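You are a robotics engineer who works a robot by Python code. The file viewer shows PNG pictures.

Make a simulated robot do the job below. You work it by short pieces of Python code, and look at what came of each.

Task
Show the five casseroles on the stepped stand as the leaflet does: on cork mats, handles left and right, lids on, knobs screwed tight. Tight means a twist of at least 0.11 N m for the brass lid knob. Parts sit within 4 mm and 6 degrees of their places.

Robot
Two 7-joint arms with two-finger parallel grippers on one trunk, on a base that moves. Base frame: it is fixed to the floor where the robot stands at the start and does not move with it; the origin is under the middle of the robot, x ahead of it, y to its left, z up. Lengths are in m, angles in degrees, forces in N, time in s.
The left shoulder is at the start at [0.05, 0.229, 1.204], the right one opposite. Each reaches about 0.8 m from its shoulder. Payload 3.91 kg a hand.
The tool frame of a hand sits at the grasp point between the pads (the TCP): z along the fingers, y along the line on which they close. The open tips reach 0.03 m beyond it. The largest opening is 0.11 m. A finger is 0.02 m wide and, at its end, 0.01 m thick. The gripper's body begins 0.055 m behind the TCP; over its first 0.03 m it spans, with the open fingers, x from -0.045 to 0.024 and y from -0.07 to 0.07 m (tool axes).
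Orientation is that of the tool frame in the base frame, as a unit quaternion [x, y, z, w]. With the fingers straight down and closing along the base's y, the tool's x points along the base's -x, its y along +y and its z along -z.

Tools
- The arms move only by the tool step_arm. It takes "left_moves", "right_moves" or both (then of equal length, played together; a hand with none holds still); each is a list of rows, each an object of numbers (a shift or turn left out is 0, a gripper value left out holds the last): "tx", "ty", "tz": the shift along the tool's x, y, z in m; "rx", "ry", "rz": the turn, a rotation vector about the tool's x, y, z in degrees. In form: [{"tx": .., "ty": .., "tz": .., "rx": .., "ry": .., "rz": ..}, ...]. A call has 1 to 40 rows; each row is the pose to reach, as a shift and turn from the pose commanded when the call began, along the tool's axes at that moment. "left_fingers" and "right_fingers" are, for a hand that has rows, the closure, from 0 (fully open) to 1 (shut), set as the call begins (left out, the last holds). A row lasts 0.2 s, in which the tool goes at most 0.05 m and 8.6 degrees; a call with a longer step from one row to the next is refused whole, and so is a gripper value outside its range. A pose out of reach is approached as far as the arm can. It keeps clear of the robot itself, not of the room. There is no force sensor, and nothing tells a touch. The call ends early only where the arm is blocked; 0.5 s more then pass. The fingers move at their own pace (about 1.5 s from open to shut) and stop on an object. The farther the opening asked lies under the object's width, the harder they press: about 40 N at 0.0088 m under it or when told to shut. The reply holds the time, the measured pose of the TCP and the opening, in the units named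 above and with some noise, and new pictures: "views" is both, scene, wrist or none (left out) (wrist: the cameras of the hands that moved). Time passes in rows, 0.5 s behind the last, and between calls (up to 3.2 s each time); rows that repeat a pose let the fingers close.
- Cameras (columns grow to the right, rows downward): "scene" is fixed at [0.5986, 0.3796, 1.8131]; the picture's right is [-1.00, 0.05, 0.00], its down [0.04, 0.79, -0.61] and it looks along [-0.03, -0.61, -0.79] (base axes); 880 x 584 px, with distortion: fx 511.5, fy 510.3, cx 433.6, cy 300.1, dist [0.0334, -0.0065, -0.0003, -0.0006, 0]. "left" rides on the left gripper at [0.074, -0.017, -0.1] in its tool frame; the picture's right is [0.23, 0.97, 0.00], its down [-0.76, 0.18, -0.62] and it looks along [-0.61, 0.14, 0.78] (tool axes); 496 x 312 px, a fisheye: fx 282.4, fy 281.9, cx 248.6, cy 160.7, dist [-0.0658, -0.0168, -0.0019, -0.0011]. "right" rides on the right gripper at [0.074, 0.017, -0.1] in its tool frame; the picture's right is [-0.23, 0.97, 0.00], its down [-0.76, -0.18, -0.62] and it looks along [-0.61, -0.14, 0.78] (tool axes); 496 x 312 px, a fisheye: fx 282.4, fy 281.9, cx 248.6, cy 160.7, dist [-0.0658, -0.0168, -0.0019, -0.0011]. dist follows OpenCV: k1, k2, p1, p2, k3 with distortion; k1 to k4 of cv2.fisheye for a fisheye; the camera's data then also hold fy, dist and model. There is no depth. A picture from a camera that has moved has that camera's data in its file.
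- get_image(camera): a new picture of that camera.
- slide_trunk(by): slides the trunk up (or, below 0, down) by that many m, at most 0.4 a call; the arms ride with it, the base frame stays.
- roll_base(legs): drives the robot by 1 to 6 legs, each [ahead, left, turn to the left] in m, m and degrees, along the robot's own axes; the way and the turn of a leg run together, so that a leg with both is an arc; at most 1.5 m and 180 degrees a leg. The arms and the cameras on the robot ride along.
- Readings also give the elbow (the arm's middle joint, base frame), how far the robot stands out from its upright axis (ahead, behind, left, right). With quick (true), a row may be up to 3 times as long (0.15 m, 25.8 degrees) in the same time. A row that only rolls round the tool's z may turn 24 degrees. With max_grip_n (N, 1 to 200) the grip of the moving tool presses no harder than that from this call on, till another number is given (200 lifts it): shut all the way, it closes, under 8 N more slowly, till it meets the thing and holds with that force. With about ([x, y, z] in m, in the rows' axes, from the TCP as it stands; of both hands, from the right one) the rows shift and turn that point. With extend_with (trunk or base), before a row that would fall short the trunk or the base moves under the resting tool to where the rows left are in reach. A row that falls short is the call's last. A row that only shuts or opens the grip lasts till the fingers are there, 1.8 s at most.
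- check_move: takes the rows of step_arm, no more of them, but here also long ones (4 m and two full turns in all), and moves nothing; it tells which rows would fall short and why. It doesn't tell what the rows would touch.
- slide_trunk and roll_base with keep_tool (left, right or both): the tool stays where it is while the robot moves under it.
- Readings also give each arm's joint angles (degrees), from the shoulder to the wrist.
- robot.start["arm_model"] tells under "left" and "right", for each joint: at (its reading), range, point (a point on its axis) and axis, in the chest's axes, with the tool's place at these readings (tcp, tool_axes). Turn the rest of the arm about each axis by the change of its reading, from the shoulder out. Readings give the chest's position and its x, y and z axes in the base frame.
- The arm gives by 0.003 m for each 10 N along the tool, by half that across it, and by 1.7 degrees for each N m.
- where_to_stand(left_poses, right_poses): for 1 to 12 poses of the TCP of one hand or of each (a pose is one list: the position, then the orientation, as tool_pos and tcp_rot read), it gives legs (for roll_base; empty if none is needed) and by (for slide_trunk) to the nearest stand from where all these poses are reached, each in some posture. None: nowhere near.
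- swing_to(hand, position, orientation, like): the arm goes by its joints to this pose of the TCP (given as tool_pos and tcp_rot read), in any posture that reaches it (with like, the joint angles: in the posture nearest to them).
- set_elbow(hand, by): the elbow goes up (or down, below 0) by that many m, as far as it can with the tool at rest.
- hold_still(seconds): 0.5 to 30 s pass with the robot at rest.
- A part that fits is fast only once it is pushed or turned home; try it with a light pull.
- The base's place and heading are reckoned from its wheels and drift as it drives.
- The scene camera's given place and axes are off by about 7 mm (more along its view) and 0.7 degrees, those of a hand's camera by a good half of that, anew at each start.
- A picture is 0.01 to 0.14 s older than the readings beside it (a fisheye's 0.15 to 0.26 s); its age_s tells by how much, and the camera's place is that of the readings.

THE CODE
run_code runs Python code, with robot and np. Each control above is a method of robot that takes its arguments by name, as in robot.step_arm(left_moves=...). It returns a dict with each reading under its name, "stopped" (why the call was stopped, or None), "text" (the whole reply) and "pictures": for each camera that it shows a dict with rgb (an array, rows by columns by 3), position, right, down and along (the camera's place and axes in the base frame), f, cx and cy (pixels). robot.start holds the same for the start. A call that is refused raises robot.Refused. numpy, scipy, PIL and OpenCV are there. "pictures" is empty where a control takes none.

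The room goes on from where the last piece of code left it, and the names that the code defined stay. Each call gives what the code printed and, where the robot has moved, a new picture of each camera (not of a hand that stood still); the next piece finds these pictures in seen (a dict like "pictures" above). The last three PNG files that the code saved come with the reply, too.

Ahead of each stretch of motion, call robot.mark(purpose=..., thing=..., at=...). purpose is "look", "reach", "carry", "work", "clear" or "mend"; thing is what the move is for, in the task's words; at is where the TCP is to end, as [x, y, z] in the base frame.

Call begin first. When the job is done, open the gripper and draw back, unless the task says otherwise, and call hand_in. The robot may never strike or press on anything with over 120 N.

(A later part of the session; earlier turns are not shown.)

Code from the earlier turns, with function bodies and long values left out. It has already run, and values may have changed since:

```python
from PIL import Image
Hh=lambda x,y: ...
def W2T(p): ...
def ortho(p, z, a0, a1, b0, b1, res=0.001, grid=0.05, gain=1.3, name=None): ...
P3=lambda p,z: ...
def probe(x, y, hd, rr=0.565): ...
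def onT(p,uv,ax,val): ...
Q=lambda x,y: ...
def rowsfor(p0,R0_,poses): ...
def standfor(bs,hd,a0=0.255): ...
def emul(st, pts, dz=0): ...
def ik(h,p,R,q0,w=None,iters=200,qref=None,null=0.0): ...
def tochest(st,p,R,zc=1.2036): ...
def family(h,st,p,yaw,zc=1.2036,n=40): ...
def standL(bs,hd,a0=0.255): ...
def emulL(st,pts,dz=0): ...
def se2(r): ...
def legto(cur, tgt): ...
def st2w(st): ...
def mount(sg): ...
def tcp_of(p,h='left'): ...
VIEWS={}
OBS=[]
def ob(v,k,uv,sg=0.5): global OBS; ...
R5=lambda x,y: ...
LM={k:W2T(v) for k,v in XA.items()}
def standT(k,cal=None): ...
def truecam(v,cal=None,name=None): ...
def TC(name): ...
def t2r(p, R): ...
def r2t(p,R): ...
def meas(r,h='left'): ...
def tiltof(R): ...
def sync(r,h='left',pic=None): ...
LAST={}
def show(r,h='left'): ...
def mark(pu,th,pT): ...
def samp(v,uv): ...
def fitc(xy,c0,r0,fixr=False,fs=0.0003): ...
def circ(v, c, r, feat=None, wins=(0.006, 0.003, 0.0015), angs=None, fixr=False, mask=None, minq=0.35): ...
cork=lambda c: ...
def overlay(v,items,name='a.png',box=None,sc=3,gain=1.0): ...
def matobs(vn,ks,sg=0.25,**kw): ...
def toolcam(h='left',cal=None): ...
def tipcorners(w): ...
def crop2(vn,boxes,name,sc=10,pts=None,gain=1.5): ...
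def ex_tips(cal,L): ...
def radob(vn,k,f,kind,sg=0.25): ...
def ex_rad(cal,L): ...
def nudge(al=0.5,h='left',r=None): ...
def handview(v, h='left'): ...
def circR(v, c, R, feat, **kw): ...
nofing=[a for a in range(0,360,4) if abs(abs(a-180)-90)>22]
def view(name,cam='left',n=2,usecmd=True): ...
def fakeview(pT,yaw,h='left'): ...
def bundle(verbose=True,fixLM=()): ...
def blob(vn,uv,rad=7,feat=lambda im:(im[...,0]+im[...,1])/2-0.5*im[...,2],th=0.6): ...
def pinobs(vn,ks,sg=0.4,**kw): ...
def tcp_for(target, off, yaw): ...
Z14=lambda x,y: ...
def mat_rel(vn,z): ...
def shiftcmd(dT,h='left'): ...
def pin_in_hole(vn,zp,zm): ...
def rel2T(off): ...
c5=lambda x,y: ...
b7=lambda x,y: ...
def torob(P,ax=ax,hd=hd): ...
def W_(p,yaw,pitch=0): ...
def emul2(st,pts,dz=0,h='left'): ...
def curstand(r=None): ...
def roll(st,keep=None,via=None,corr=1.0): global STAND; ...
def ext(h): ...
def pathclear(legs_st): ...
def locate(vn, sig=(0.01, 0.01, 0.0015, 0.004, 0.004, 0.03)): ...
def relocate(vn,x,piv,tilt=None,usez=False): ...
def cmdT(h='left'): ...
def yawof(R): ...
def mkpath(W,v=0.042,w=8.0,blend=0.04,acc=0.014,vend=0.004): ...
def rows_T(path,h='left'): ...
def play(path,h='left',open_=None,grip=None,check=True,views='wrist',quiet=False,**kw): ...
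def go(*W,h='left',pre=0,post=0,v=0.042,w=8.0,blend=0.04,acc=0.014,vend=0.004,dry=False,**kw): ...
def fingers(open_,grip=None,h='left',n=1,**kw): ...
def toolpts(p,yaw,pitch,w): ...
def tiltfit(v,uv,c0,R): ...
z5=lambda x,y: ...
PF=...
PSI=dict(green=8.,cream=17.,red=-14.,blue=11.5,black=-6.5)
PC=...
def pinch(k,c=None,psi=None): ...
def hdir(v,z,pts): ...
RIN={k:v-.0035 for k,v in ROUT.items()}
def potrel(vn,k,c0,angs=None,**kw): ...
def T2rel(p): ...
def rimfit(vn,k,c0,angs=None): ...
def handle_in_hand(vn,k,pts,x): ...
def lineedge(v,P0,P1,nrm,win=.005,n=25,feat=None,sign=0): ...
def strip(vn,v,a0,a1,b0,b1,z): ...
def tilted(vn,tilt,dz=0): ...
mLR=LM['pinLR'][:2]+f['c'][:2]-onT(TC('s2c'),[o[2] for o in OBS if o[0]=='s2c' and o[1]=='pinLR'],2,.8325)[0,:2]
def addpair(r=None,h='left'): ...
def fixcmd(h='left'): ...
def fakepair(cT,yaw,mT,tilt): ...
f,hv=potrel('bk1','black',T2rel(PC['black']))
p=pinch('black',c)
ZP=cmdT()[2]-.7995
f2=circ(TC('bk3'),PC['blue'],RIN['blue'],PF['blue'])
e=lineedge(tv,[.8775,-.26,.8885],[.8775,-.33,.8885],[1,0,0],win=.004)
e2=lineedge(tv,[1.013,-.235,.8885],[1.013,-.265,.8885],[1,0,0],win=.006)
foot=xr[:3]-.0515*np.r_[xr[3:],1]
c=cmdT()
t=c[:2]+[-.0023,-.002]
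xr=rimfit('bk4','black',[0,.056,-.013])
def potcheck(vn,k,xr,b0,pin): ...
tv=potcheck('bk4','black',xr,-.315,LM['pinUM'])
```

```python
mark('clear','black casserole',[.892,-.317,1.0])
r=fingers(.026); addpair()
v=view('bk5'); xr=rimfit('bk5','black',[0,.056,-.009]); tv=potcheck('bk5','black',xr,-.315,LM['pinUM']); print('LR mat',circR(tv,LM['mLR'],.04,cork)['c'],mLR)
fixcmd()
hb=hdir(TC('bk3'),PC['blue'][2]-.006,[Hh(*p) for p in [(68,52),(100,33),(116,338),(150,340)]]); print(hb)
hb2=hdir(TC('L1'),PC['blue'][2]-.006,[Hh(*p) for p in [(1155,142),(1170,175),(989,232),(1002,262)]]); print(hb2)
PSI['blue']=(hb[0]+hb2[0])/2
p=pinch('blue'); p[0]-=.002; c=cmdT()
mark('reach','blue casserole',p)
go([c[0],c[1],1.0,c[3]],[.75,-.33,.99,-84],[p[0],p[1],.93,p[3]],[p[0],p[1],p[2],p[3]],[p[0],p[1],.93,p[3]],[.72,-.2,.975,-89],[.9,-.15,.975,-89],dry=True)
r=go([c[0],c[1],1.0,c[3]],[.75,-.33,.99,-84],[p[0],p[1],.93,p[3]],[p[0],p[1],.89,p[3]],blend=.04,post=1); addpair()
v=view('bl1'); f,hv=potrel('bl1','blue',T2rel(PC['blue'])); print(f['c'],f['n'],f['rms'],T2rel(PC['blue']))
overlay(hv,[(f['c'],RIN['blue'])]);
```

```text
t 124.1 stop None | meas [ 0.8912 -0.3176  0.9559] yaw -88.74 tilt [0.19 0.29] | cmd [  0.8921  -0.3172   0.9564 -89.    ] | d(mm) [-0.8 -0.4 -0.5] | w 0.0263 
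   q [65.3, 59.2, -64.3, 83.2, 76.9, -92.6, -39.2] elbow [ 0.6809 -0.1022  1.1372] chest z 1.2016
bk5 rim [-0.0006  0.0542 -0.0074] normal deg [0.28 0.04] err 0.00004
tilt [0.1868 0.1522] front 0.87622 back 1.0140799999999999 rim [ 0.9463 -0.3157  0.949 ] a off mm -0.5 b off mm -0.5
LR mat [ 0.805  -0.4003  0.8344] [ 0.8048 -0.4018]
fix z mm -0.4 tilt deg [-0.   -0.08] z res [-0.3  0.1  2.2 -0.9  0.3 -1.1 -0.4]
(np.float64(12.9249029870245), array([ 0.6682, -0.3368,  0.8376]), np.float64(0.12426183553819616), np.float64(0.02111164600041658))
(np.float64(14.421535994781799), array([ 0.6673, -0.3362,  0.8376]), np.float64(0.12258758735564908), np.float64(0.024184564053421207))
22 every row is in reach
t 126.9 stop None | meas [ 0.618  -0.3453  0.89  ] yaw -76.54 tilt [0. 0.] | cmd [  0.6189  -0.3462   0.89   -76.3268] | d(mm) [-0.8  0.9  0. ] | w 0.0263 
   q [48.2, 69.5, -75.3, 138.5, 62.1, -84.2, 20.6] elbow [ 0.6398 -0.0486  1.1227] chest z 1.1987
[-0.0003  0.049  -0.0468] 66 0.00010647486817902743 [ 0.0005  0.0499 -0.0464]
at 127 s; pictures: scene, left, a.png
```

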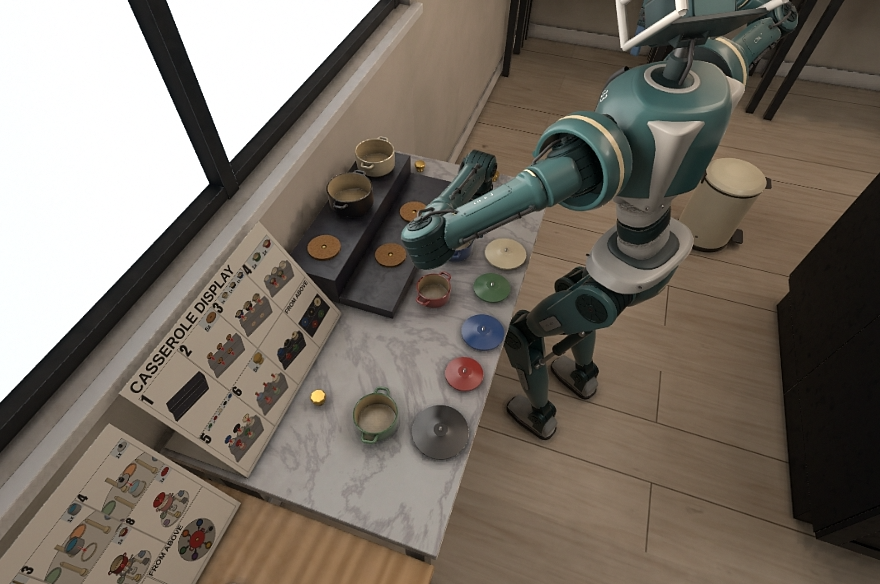

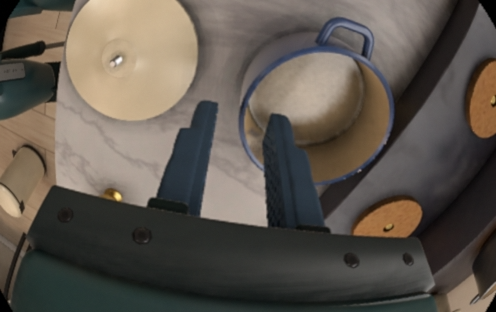

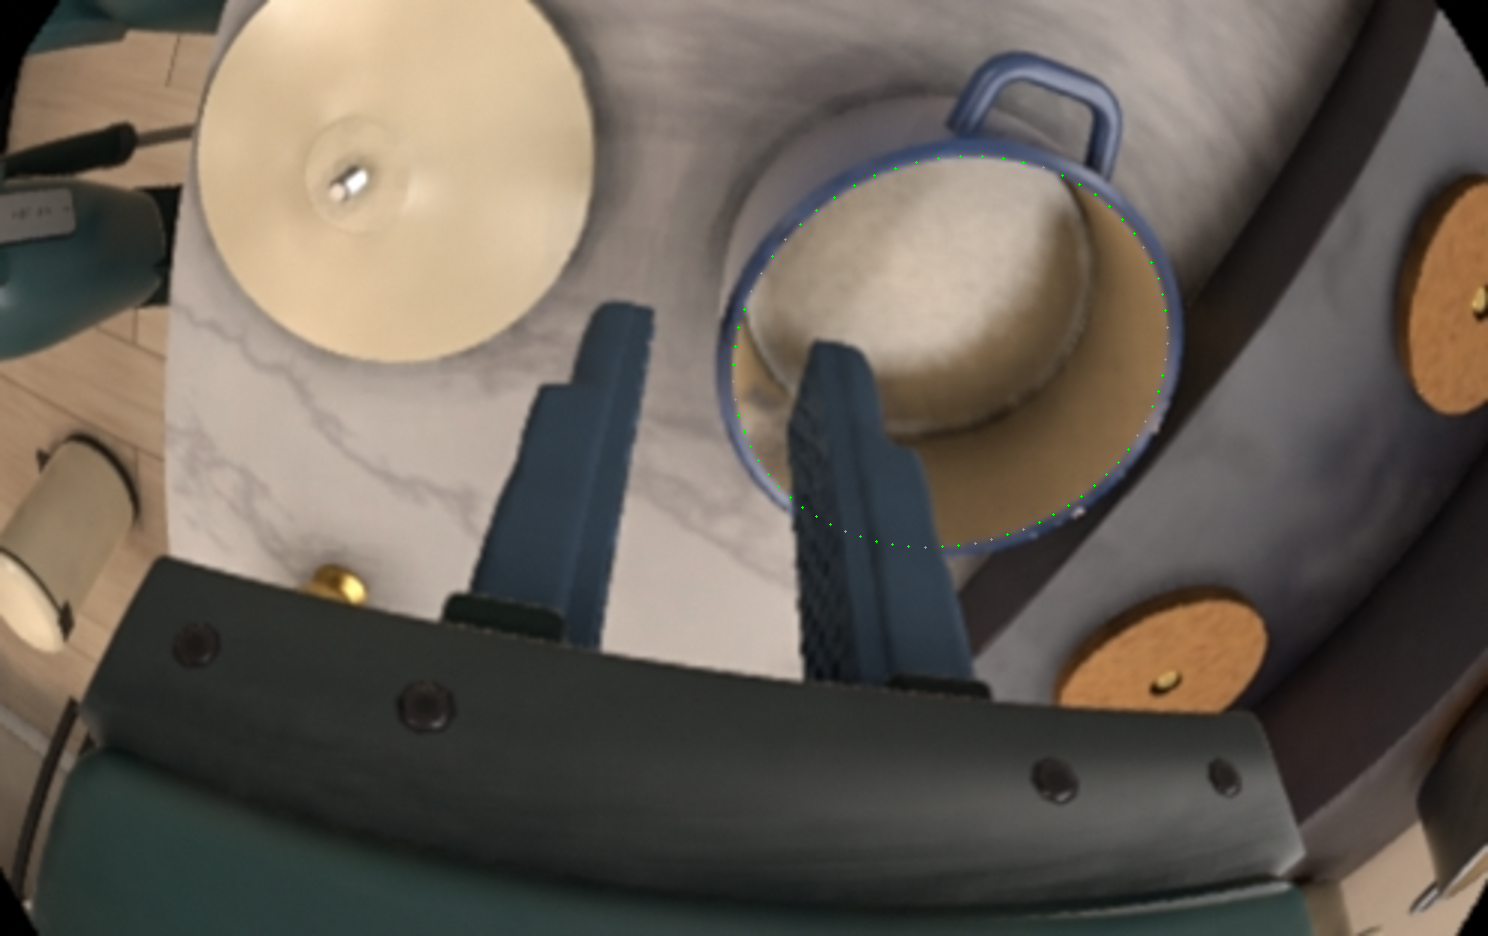

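```python
xr=rimfit('bl1','blue',f['c']); ah=handle_in_hand('bl1','blue',[Hh(1015,64),Hh(1108,101)],xr)
c=rel2T(f['c']); p=pinch('blue',c); p[2]-=.001; print(c,p)
r=go(list(p),v=0.02); addpair()
r=fingers(0,200)
v=view('bl2'); xr=rimfit('bl2','blue',[0,.048,-.007]); ZP=cmdT()[2]-.7995; print('ZP',ZP)
c=cmdT(); t=LM['pinUL'][:2]-[.0475,0]
mark('carry','blue casserole',[t[0],t[1],.895+ZP])
r=go([c[0],c[1],.925,c[3]],[.745,t[1]-.01,.98,-89],[t[0],t[1],.98,-89],[t[0],t[1],.895+ZP+.011,-89],blend=.04,post=1)
v=view('bl3'); xr=rimfit('bl3','blue',[0,.048,-.008]); tv=potcheck('bl3','blue',xr,-.15,LM['pinUL'])
f=circ(TC('ll3'),LM['mLL'],.04,cork,angs=nofing); mLL=LM['pinLL'][:2]+f['c'][:2]-onT(TC('ll3'),blob('ll3',(241,126)),2,.8327)[0,:2]
print('LL mat',circR(tv,LM['mLL'],.04,cork)['c'],mLL); foot=xr[:3]-.044*np.r_[xr[3:],1]; print('foot',rel2T(foot),LM['pinUL'])
overlay(tv,[(LM[k],.04) for k in ('mLL','mLR','mUL')]+[(rel2T(xr[:3]),RIN['blue'])]);
```

```text
bl1 rim [-0.0003  0.049  -0.0468] normal deg [ 0.55 -0.09] err 0.00004
handle -0.2392892115451391 -0.5019585679840111 0.06348555583981338
[ 0.6664 -0.3343  0.8432] [  0.6198  -0.3457   0.8492 -76.3268]
t 128.1 stop None | meas [ 0.6191 -0.3458  0.8486] yaw -76.70 tilt [ 0.05 -0.15] | cmd [  0.6198  -0.3457   0.8492 -76.3268] | d(mm) [-0.7 -0.1 -0.6] | w 0.0263 
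   q [43.7, 67.5, -78.2, 133.8, 55.6, -79.7, 19.8] elbow [ 0.635  -0.0502  1.1037] chest z 1.1987
t 128.8 stop None | meas [ 0.6197 -0.3448  0.8509] yaw -76.54 tilt [ 0.77 -0.  ] | cmd [  0.6198  -0.3457   0.8492 -76.3268] | d(mm) [-0.1  0.9  1.7] | w 0.0033 
   q [43.8, 67.4, -78.2, 134.3, 54.9, -80.3, 20.5] elbow [ 0.6348 -0.0505  1.1037] chest z 1.1988
bl2 rim [ 0.0008  0.0469 -0.0059] normal deg [0.49 0.49] err 0.00008
ZP 0.04965774455446237
t 132.0 stop None | meas [ 0.8975 -0.148   0.9537] yaw -88.90 tilt [-0.23  0.28] | cmd [  0.8997  -0.1496   0.9557 -89.    ] | d(mm) [-2.1  1.6 -2. ] | w 0.0033 
   q [58.5, 77.7, -61.7, 78.9, 84.1, -86.5, -60.3] elbow [ 0.6244 -0.0263  1.166 ] chest z 1.2008
bl3 rim [ 0.0008  0.0466 -0.0066] normal deg [0.86 1.89] err 0.00006
tilt [-0.1914  0.1598] front 0.8764599999999999 back 1.01576 rim [ 0.9463 -0.1496  0.9491] a off mm -0.7 b off mm -0.0
LL mat [ 0.8064 -0.2322  0.835 ] [ 0.8067 -0.2295]
foot [ 0.9449 -0.149   0.9051] [ 0.9472 -0.1496  0.8924]
at 132 s; pictures: scene, left, a.png
```

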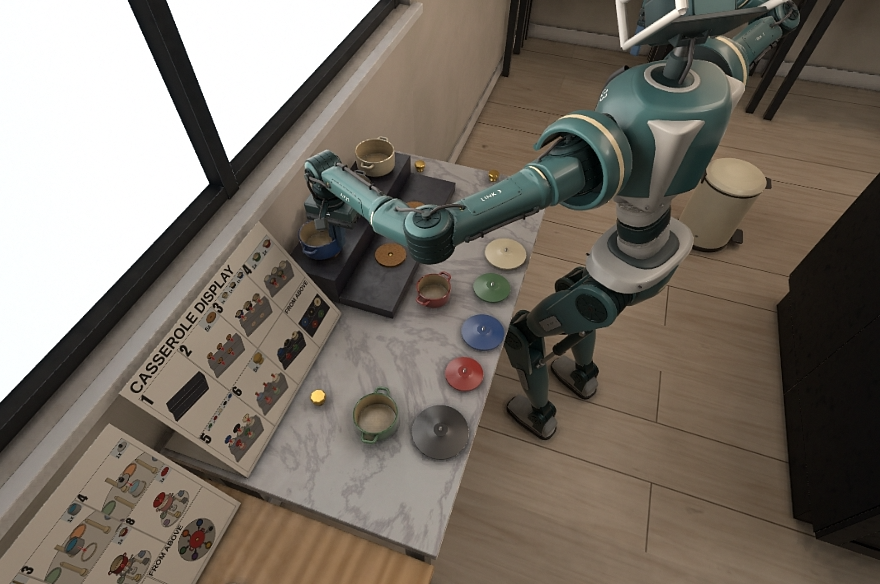

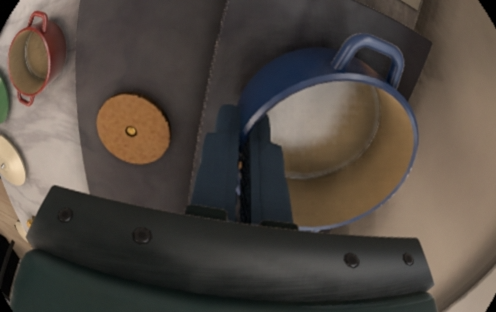

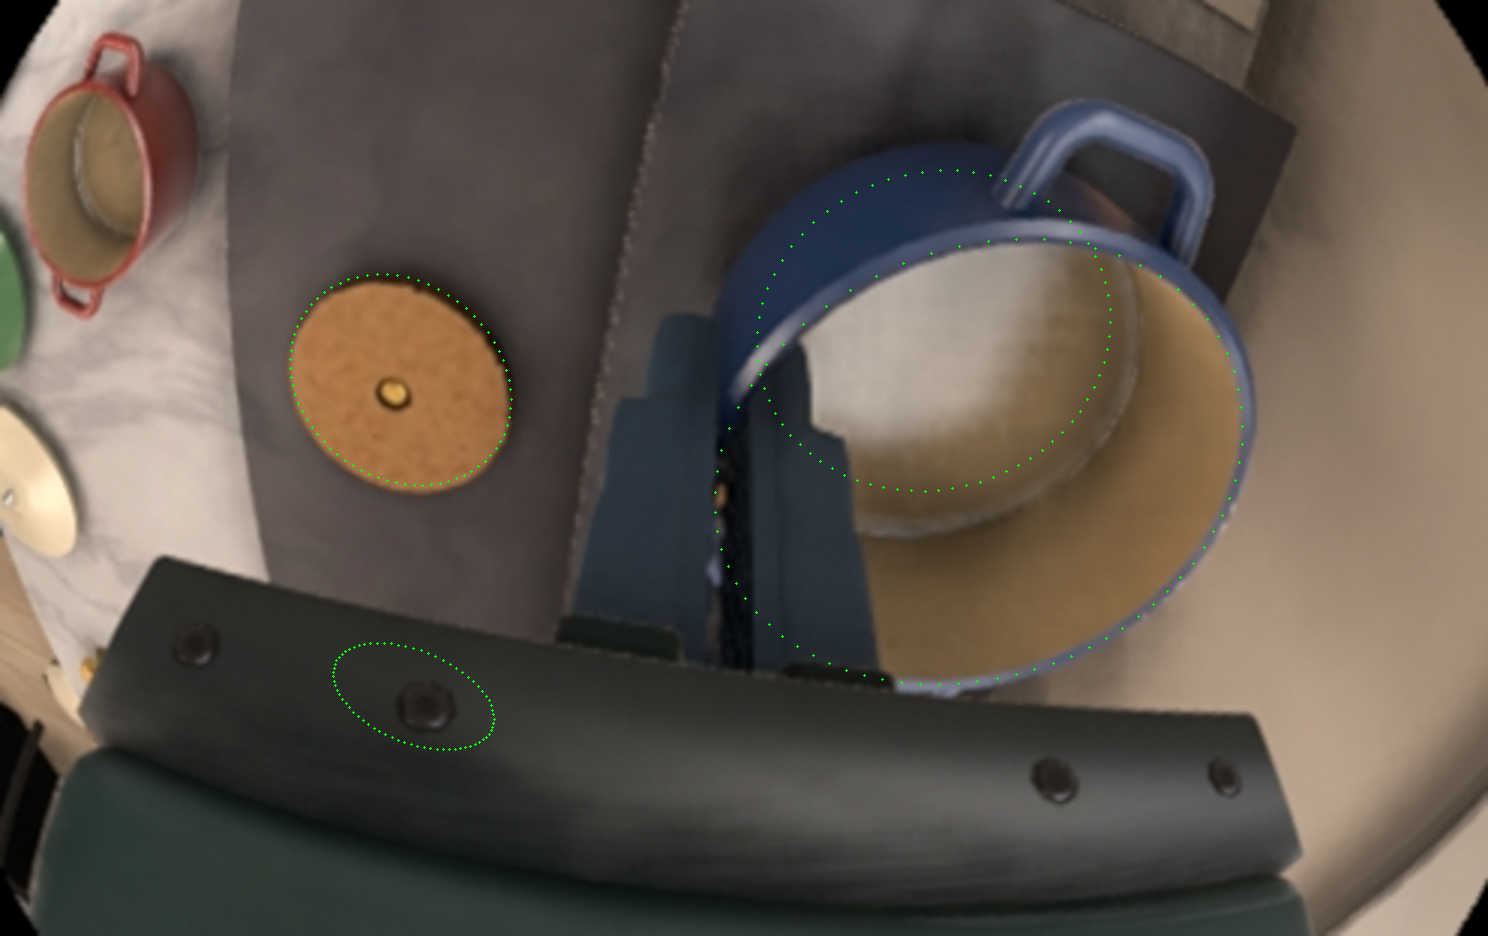

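```python
handle_in_hand('bl3','blue',[Hh(1088,114),Hh(1196,166)],xr)
c=cmdT(); t=c[:2]+[.0016,-.0023]
r=play(np.array([[t[0],t[1],c[2]-.001,c[3]],[t[0],t[1],c[2]-.005,c[3]],[t[0],t[1],c[2]-.0085,c[3]],[t[0],t[1],c[2]-.0105,c[3]]]))
v=view('bl4'); xr=rimfit('bl4','blue',[0,.048,-.008]); tv=potcheck('bl4','blue',xr,-.15,LM['pinUL']); print('LL mat',circR(tv,LM['mLL'],.04,cork)['c'],mLL)
```

```text
handle -0.6721101343126066 -2.0843812650261686 0.06366880492889627
t 133.2 stop None | meas [ 0.9001 -0.151   0.9479] yaw -88.99 tilt [ 1.27 -0.14] | cmd [  0.9013  -0.1519   0.9452 -89.    ] | d(mm) [-1.1  0.9  2.7] | w 0.0033 
   q [57.5, 77.7, -61.8, 79.4, 83.7, -84.1, -60.0] elbow [ 0.6273 -0.0243  1.1632] chest z 1.201
bl4 rim [ 0.0008  0.0467 -0.0065] normal deg [0.81 1.76] err 0.00007
tilt [ 1.2975 -0.1636] front 0.8771 back 1.0124 rim [ 0.9479 -0.1519  0.9387] a off mm 0.2 b off mm -2.3
LL mat [ 0.8069 -0.23    0.8299] [ 0.8067 -0.2295]
at 133 s; pictures: scene, left
```

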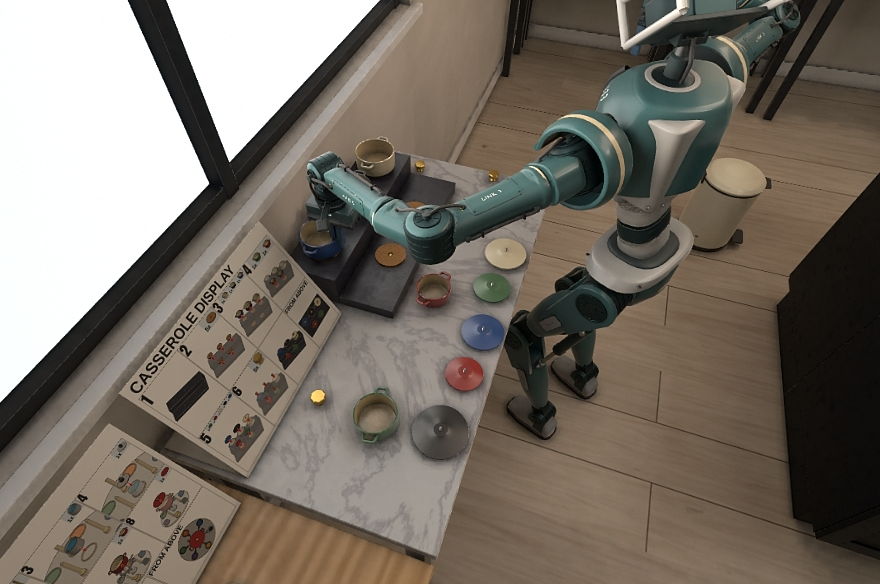

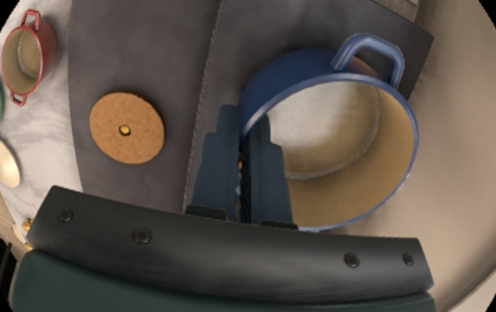

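```python
e=lineedge(tv,[.955,-.066,.8885-.004],[1.0,-.066,.8885-.004],[0,1,0],win=.005); print('left edge now',np.median(e[:,1]),W2T(tv['position']))
for vn in ('ul2','ul3'):
    t2=TC(vn); e=lineedge(t2,[.90,-.066,.8885],[.93,-.066,.8885],[0,1,0],win=.005); print(vn,np.median(e[:,1]),'pin',onT(t2,blob(vn,(239,126)),2,.893),'mat',circ(t2,LM['mUL']+[0,0,.001],.04,cork,angs=nofing)['c'])
```

```text
left edge now -0.06595000000000001 [ 0.885  -0.0788  1.041 ]
ul2 -0.0682 pin [[ 0.9461 -0.1503  0.893 ]] mat [ 0.945  -0.1496  0.8954]
ul3 -0.0673 pin [[ 0.9471 -0.15    0.893 ]] mat [ 0.9448 -0.1497  0.8954]
at 133 s; pictures: none, as the robot has not moved
```

```python
ims=[np.array(ortho(v_,.8885,.88,1.02,-.085,-.05,res=0.0002,grid=0.005,gain=2.0))[:690,:170] for v_ in (tv,TC('ul2'),TC('ul1'),TC('um2'),TC('um1'),TC('S0'))]
Image.fromarray(np.hstack(ims)).resize((1530,1035)).save('a.png')
Sx=view('Sx','scene',6); sv=TC('Sx')
for k,pk,zz in (('blue','pinUL',.939),('black','pinUM',.9465),('cream','pinUR',.9432)):
    u=[o[2] for o in OBS if o[0]=='S0' and o[1]==pk][0]; pin=onT(TC('S0'),u,2,.8925)[0]
    f=circ(sv,np.r_[pin[:2],zz],RIN[k],PF[k],wins=(.004,.003,.002)); print(k,np.round((f['c']-pin)[:2]*1000,1),f['r'],f['n'])
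```

```text
blue [ 2.9 -2.6] 0.045783920322586005 52
black [ 0.6 -4.7] 0.05546314266009078 17
cream [ 1.6 -1.8] 0.049602738141545484 61
at 133 s; pictures: a.png
```

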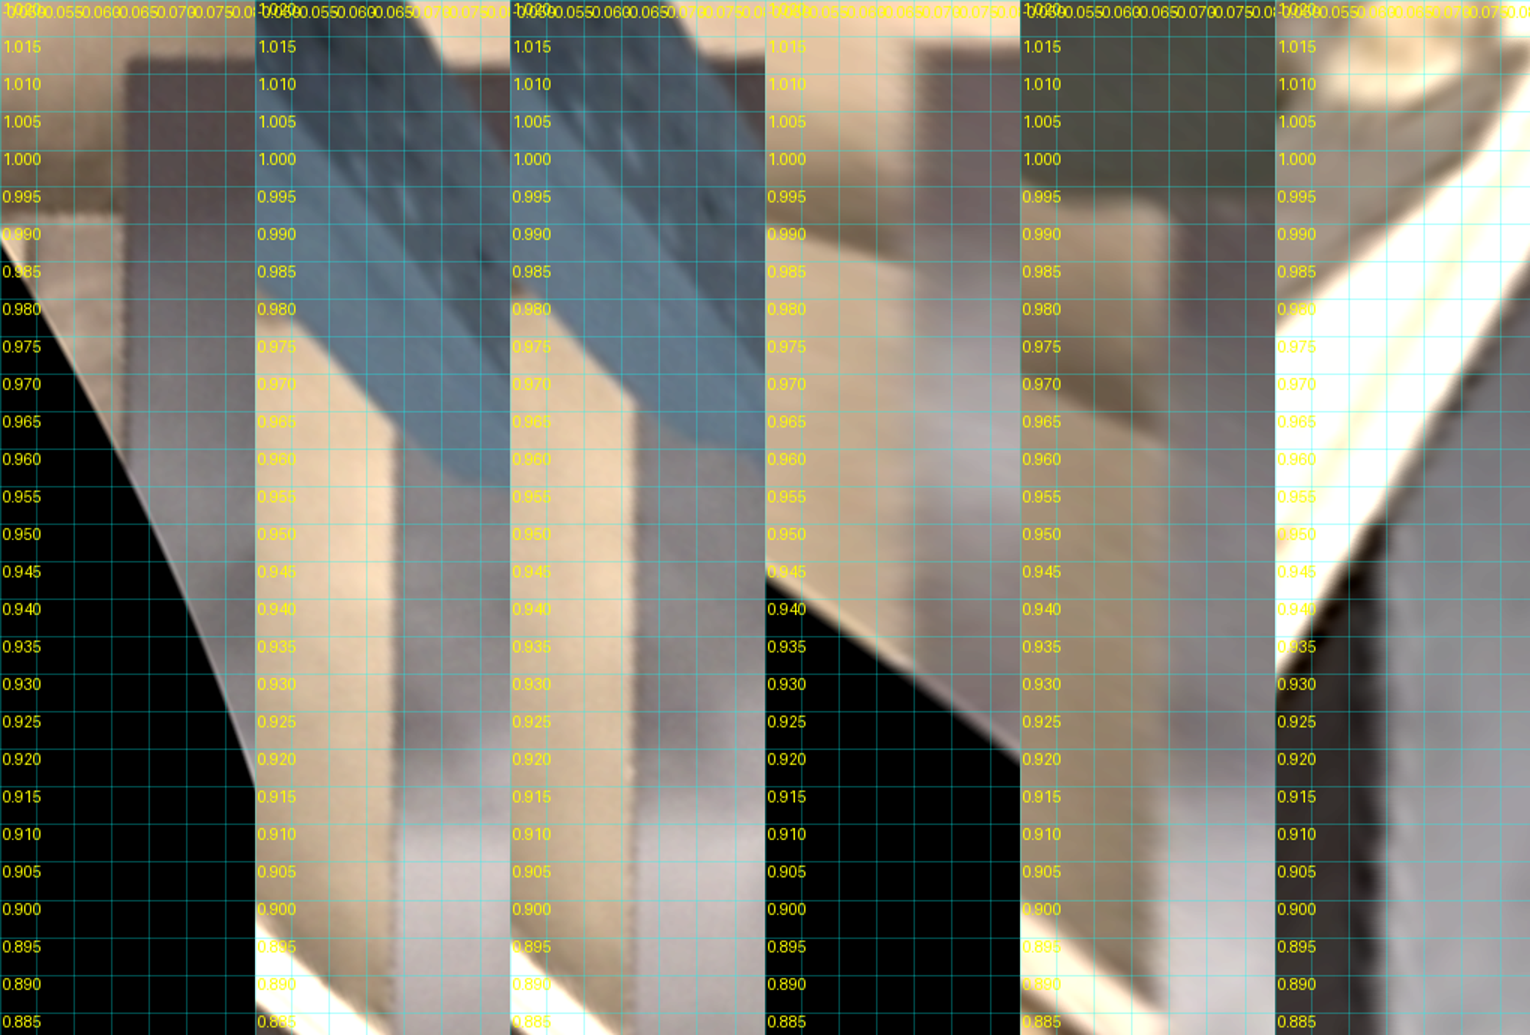

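```python
c=cmdT()
r=play(np.array([[c[0]-.0003,c[1]+.001,c[2]+.004,c[3]],[c[0]-.0005,c[1]+.0024,c[2]+.004,c[3]],[c[0]-.0005,c[1]+.0024,c[2]+.002,c[3]]]))
mark('clear','blue casserole',[c[0],c[1],1.0])
r=fingers(.026); addpair()
v=view('bl5'); xr=rimfit('bl5','blue',[0,.048,-.005]); tv=potcheck('bl5','blue',xr,-.15,LM['pinUL']); print('LL mat',circR(tv,LM['mLL'],.04,cork)['c'],mLL)
e=lineedge(tv,[.955,-.066,.8885],[1.0,-.066,.8885],[0,1,0],win=.005); print('left edge now',np.median(e[:,1]))
PSI['red']=-16.3; PSI['green']=9.3
p=pinch('red'); p[0]-=.001; c=cmdT()
mark('reach','red casserole',p)
go([c[0],c[1],.995,c[3]],[.76,-.15,.98,-95],[p[0],p[1],.915,p[3]],[p[0],p[1],p[2],p[3]],[p[0],p[1],.90,p[3]],[.767,-.23,.90,-89],[.767,-.23,.875,-89],dry=True)
r=go([c[0],c[1],.995,c[3]],[.76,-.15,.98,-95],[p[0],p[1],.915,p[3]],[p[0],p[1],.882,p[3]],blend=.04,post=1); addpair()
v=view('rd1'); f,hv=potrel('rd1','red',T2rel(PC['red'])); print(f['c'],f['n'],f['rms'],T2rel(PC['red']))
overlay(hv,[(f['c'],RIN['red'])]);
```

```text
t 133.9 stop None | meas [ 0.8991 -0.1493  0.9491] yaw -89.31 tilt [ 0.19 -0.12] | cmd [  0.9008  -0.1495   0.9472 -89.    ] | d(mm) [-1.7  0.2  1.9] | w 0.0032 
   q [57.8, 77.5, -61.6, 78.6, 84.0, -85.3, -60.9] elbow [ 0.6279 -0.0223  1.1647] chest z 1.1993
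t 134.7 stop None | meas [ 0.9008 -0.1491  0.9476] yaw -89.31 tilt [-0.12 -0.19] | cmd [  0.9008  -0.1495   0.9472 -89.    ] | d(mm) [0.1 0.4 0.4] | w 0.0264 
   q [57.9, 77.1, -61.6, 78.0, 84.2, -85.6, -61.2] elbow [ 0.6263 -0.0256  1.1605] chest z 1.1993
bl5 rim [ 0.0012  0.0461 -0.0063] normal deg [ 0.64 -0.21] err 0.00007
tilt [-0.0757 -0.2256] front 0.87622 back 1.0125199999999999 rim [ 0.9469 -0.1499  0.9408] a off mm 0.0 b off mm -0.3
LL mat [ 0.8066 -0.2311  0.8321] [ 0.8067 -0.2295]
left edge now -0.06570000000000001
17 every row is in reach
t 137.4 stop None | meas [ 0.6289 -0.1516  0.8817] yaw -106.16 tilt [-0.09  0.08] | cmd [   0.6279   -0.1532    0.882  -106.3   ] | d(mm) [ 1.   1.6 -0.3] | w 0.0264 
   q [44.8, 110.2, -88.1, 135.4, 68.5, -51.4, -44.4] elbow [0.5043 0.0399 1.2667] chest z 1.2021
[ 0.0016  0.0378 -0.0474] 59 0.00016233803218548143 [-0.0003  0.041  -0.0454]
at 137 s; pictures: scene, left, a.png
```

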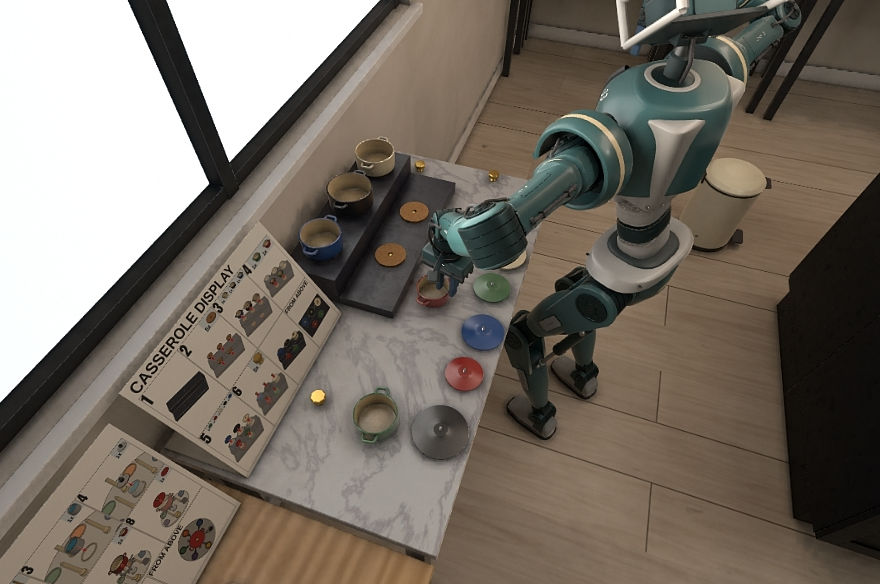

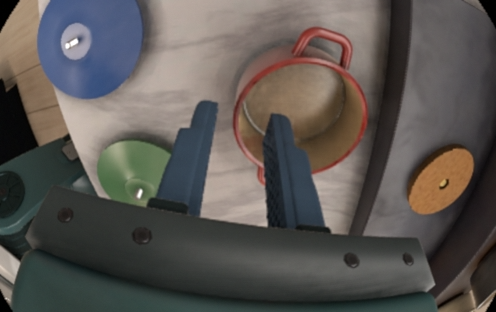

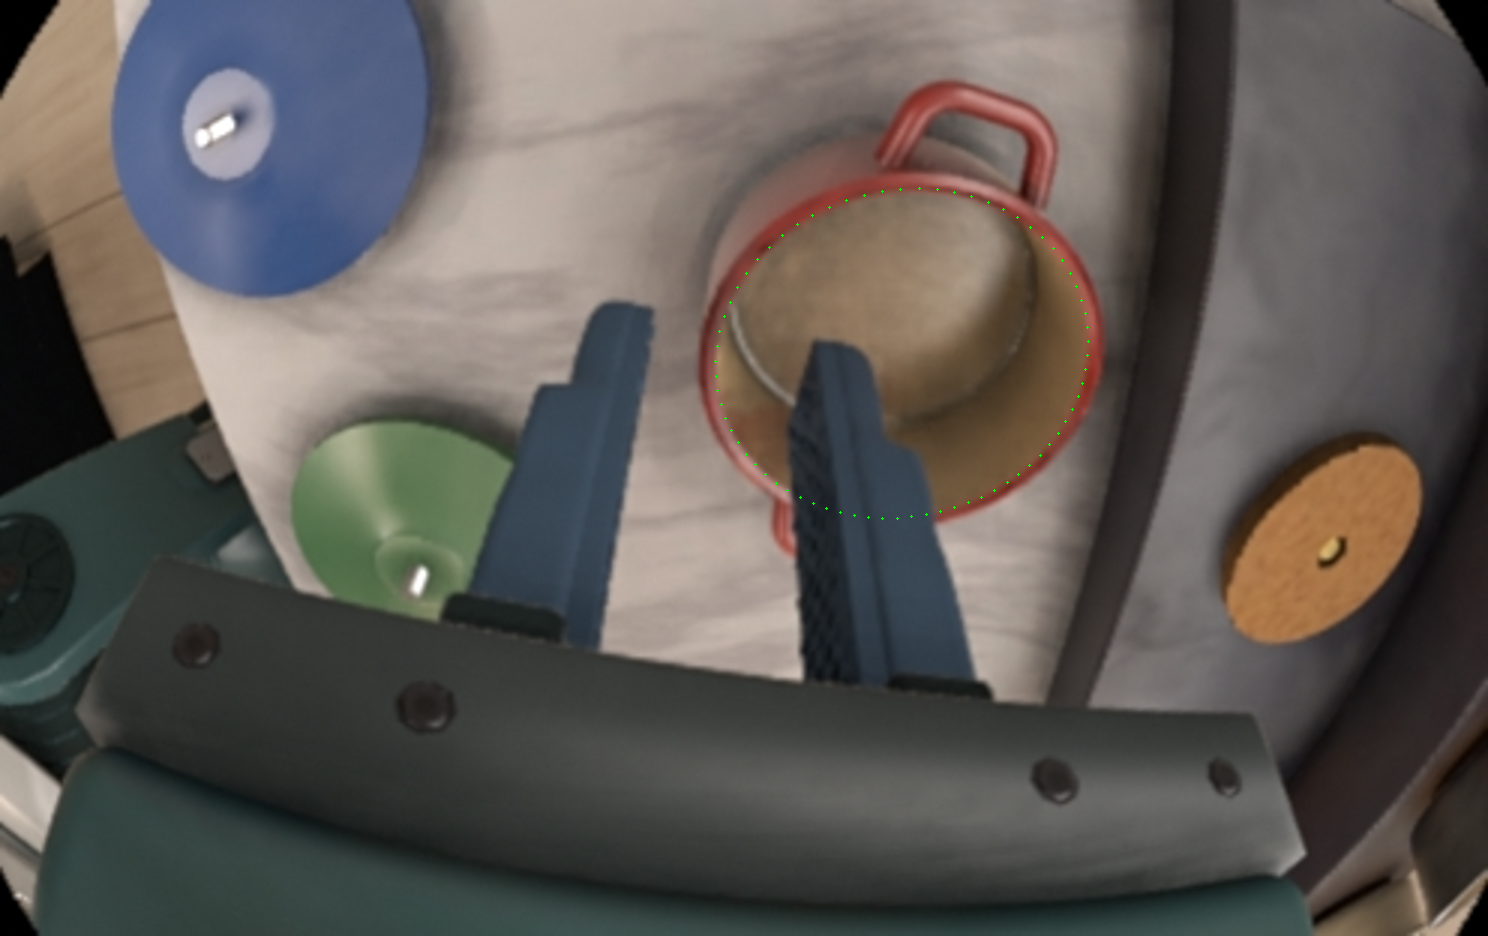

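```python
xr=rimfit('rd1','red',f['c']); ah=handle_in_hand('rd1','red',[Hh(940,93),Hh(1043,127)],xr)
c=rel2T(xr[:3]); p=pinch('red',c); p[2]+=.001; print(c,p)
r=go(list(p),v=0.02); addpair()
r=fingers(0,200)
v=view('rd2'); xr=rimfit('rd2','red',[0,.040,-.008]); ZP=cmdT()[2]-.7995; print('ZP',ZP)
c=cmdT(); t=LM['pinLL'][:2]-[.0385,0.001]
mark('carry','red casserole',[t[0],t[1],.835+ZP])
r=go([c[0],c[1],.905,c[3]],[t[0],t[1],.925,-89],[t[0],t[1],.835+ZP+.022,-89],blend=.025,post=1)
v=view('rd3'); xr=rimfit('rd3','red',[0,.040,-.008]); tv=tilted('rd3',(tiltof(r2t(*VIEWS['rd3']['read'])[1])+tiltof(r2t(*meas(r))[1]))/2)
foot=xr[:3]-.037*np.r_[xr[3:],1]; print('foot',rel2T(foot),LM['pinLL'])
overlay(tv,[(LM[k],.04) for k in ('mLL','mLR')]+[(rel2T(xr[:3]),RIN['red'])]);
```

```text
rd1 rim [ 0.0016  0.0379 -0.0474] normal deg [-0.1   0.14] err 0.00011
handle -0.16745817764000362 0.022460120291573103 0.05526853216748271
[ 0.6638 -0.1654  0.8346] [   0.6255   -0.1542    0.8426 -106.3   ]
t 138.5 stop None | meas [ 0.6252 -0.1505  0.842 ] yaw -106.16 tilt [-0.09  0.08] | cmd [   0.6255   -0.1542    0.8426 -106.3   ] | d(mm) [-0.3  3.6 -0.6] | w 0.0264 
   q [42.0, 104.5, -92.7, 131.7, 60.5, -47.0, -38.7] elbow [0.5266 0.0383 1.2436] chest z 1.2021
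t 139.3 stop None | meas [ 0.6248 -0.1525  0.8444] yaw -106.16 tilt [ 0.57 -0.05] | cmd [   0.6255   -0.1542    0.8426 -106.3   ] | d(mm) [-0.6  1.6  1.8] | w 0.004 
   q [42.1, 104.9, -92.8, 132.1, 59.7, -46.6, -38.2] elbow [0.525  0.0387 1.2472] chest z 1.202
rd2 rim [ 0.0013  0.0395 -0.0082] normal deg [-0.9   0.95] err 0.00011
ZP 0.04306924038822313
t 141.6 stop None | meas [ 0.768  -0.2296  0.8986] yaw -88.90 tilt [-0.16 -0.03] | cmd [  0.7683  -0.2305   0.9001 -89.    ] | d(mm) [-0.3  0.9 -1.5] | w 0.0037 
   q [50.5, 85.3, -70.0, 113.0, 79.5, -73.5, -31.5] elbow [0.5959 0.0002 1.1764] chest z 1.2007
rd3 rim [ 0.0013  0.0394 -0.0082] normal deg [-0.07  1.84] err 0.00008
foot [ 0.8066 -0.2311  0.8549] [ 0.8068 -0.2295  0.8325]
at 142 s; pictures: scene, left, a.png
```

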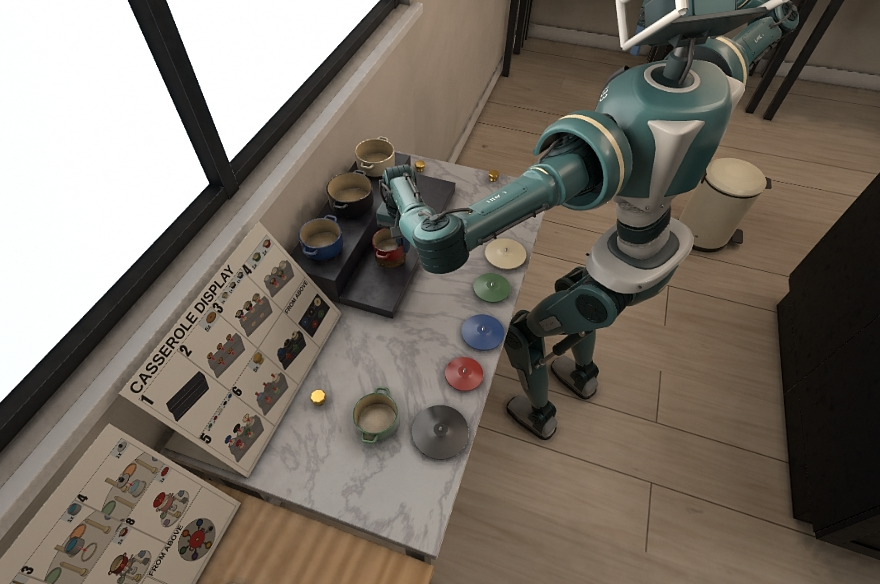

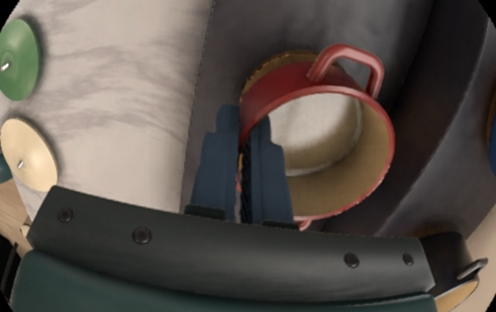

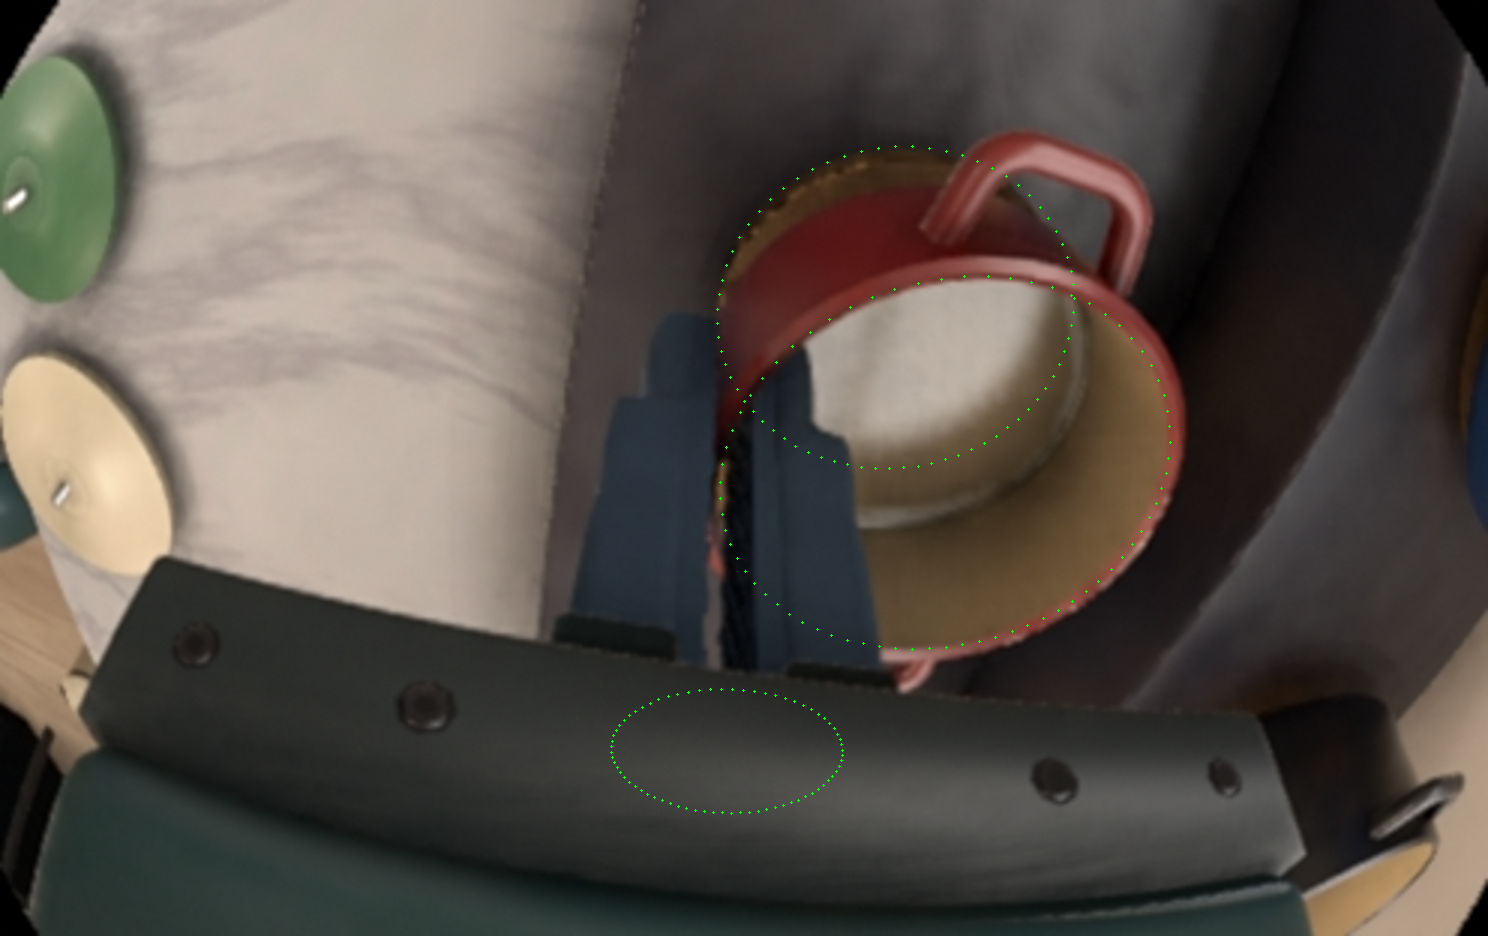

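```python
P=onT(tv,[Hh(*p) for p in [(742,245),(780,205),(828,175),(862,164)]],2,.8347); print(P,fitc(P[:,:2],LM['mLL'],.0395,True))
f=circ(tv,LM['mLL'],.04,cork,wins=(.004,.002),angs=np.arange(90,175,3),fixr=True); print(f['c'],f['n'])
def lowfront(tv,b0):
    e=lineedge(tv,[.738,b0+.05,.8285],[.738,b0-.04,.8285],[1,0,0],win=.004); return np.median(e[:,0])
print('front now',lowfront(tv,-.23))
for vn,u in (('ll3',(241,126)),('lr3',(243,128))):
    t2=TC(vn); b0=LM['pinLL' if vn=='ll3' else 'pinLR'][1]; e=lineedge(t2,[.738,b0+.04,.8285],[.738,b0+.10,.8285],[1,0,0],win=.004); print(vn,np.median(e[:,0]),onT(t2,blob(vn,u),2,.8327))
ims=[np.array(ortho(v_,.8285,.725,.755,b0,b0+.08,res=0.0002,grid=0.005,gain=2.0))[:145,:395] for v_,b0 in ((tv,-.27),(TC('ll3'),-.2),(TC('lr3'),-.37))]
Image.fromarray(np.hstack(ims)).save('a.png')
handle_in_hand('rd3','red',[Hh(1015,148),Hh(1135,195)],xr)
```

```text
[[ 0.769  -0.2207  0.8347]
 [ 0.7743 -0.2102  0.8347]
 [ 0.7819 -0.2015  0.8347]
 [ 0.7877 -0.1973  0.8347]] (array([ 0.807 , -0.2319,  0.0395]), array([ 0.0001, -0.0003, -0.    ,  0.0001]))
[ 0.8072 -0.2299  0.8345] 27
front now 0.7372799999999999
ll3 0.7356 [[ 0.8056 -0.2295  0.8327]]
lr3 0.73512 [[ 0.8068 -0.3998  0.8327]]
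handle -0.3494421392392752 -1.1617198950859975 0.05544068104074777
at 142 s; pictures: a.png
```

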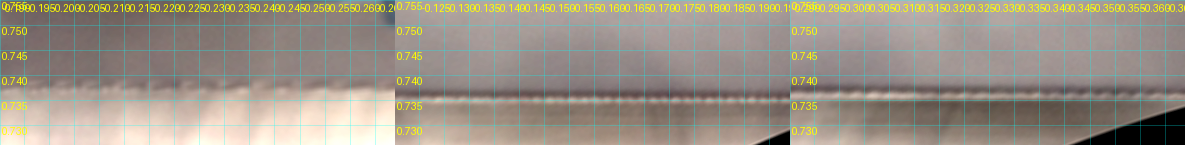

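```python
c=cmdT()
r=go([c[0]+.0003,c[1],c[2]-.0198],v=.008,acc=.006,vend=.002)
mark('clear','red casserole',[c[0],c[1],.95])
r=fingers(.026); addpair()
v=view('rd4'); xr=rimfit('rd4','red',[0,.040,-.007]); tv=truecam(v); print('rim',rel2T(xr[:3]),'front',lowfront(tv,-.23))
overlay(tv,[(LM[k],.04) for k in ('mLL',)]+[(rel2T(xr[:3]),RIN['red'])],'b.png',sc=2)
p=pinch('green'); p[0]-=.002; c=cmdT()
mark('reach','green casserole',p)
r=go([c[0],c[1],.945,c[3]],[.70,-.05,.945,-85],[p[0],p[1],.925,p[3]],[p[0],p[1],.886,p[3]],blend=.04,post=1); addpair()
v=view('gr1'); f,hv=potrel('gr1','green',T2rel(PC['green'])); print(f['c'],f['n'],f['rms'],T2rel(PC['green']))
overlay(hv,[(f['c'],RIN['green'])]);
```

```text
t 142.6 stop None | meas [ 0.7676 -0.2295  0.8815] yaw -88.65 tilt [0.73 0.08] | cmd [  0.7686  -0.2305   0.8803 -89.    ] | d(mm) [-1.   1.1  1.2] | w 0.0037 
   q [48.8, 84.3, -71.1, 112.2, 77.0, -70.9, -30.6] elbow [ 0.5983 -0.0001  1.1735] chest z 1.2025
t 143.4 stop None | meas [ 0.767  -0.228   0.8787] yaw -89.15 tilt [ 0.25 -0.03] | cmd [  0.7686  -0.2305   0.8803 -89.    ] | d(mm) [-1.6  2.5 -1.6] | w 0.0261 
   q [48.5, 84.1, -71.2, 111.7, 77.3, -70.5, -31.4] elbow [ 0.5996 -0.0008  1.1705] chest z 1.2023
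rd4 rim [ 0.0007  0.0382 -0.0046] normal deg [0.33 0.09] err 0.00010
rim [ 0.8068 -0.2306  0.8757] front 0.73664
t 147.2 stop None | meas [0.6226 0.1881 0.8883] yaw -80.69 tilt [0.21 0.15] | cmd [  0.6238   0.186    0.886  -80.7   ] | d(mm) [-1.3  2.1  2.3] | w 0.0261 
   q [69.9, 124.3, -113.4, 78.5, 112.7, -54.3, -107.7] elbow [0.4096 0.0584 1.2455] chest z 1.1993
[ 0.0025  0.0468 -0.049 ] 66 8.766951672887699e-05 [ 0.0003  0.046  -0.046 ]
at 147 s; pictures: scene, left, b.png, a.png
```

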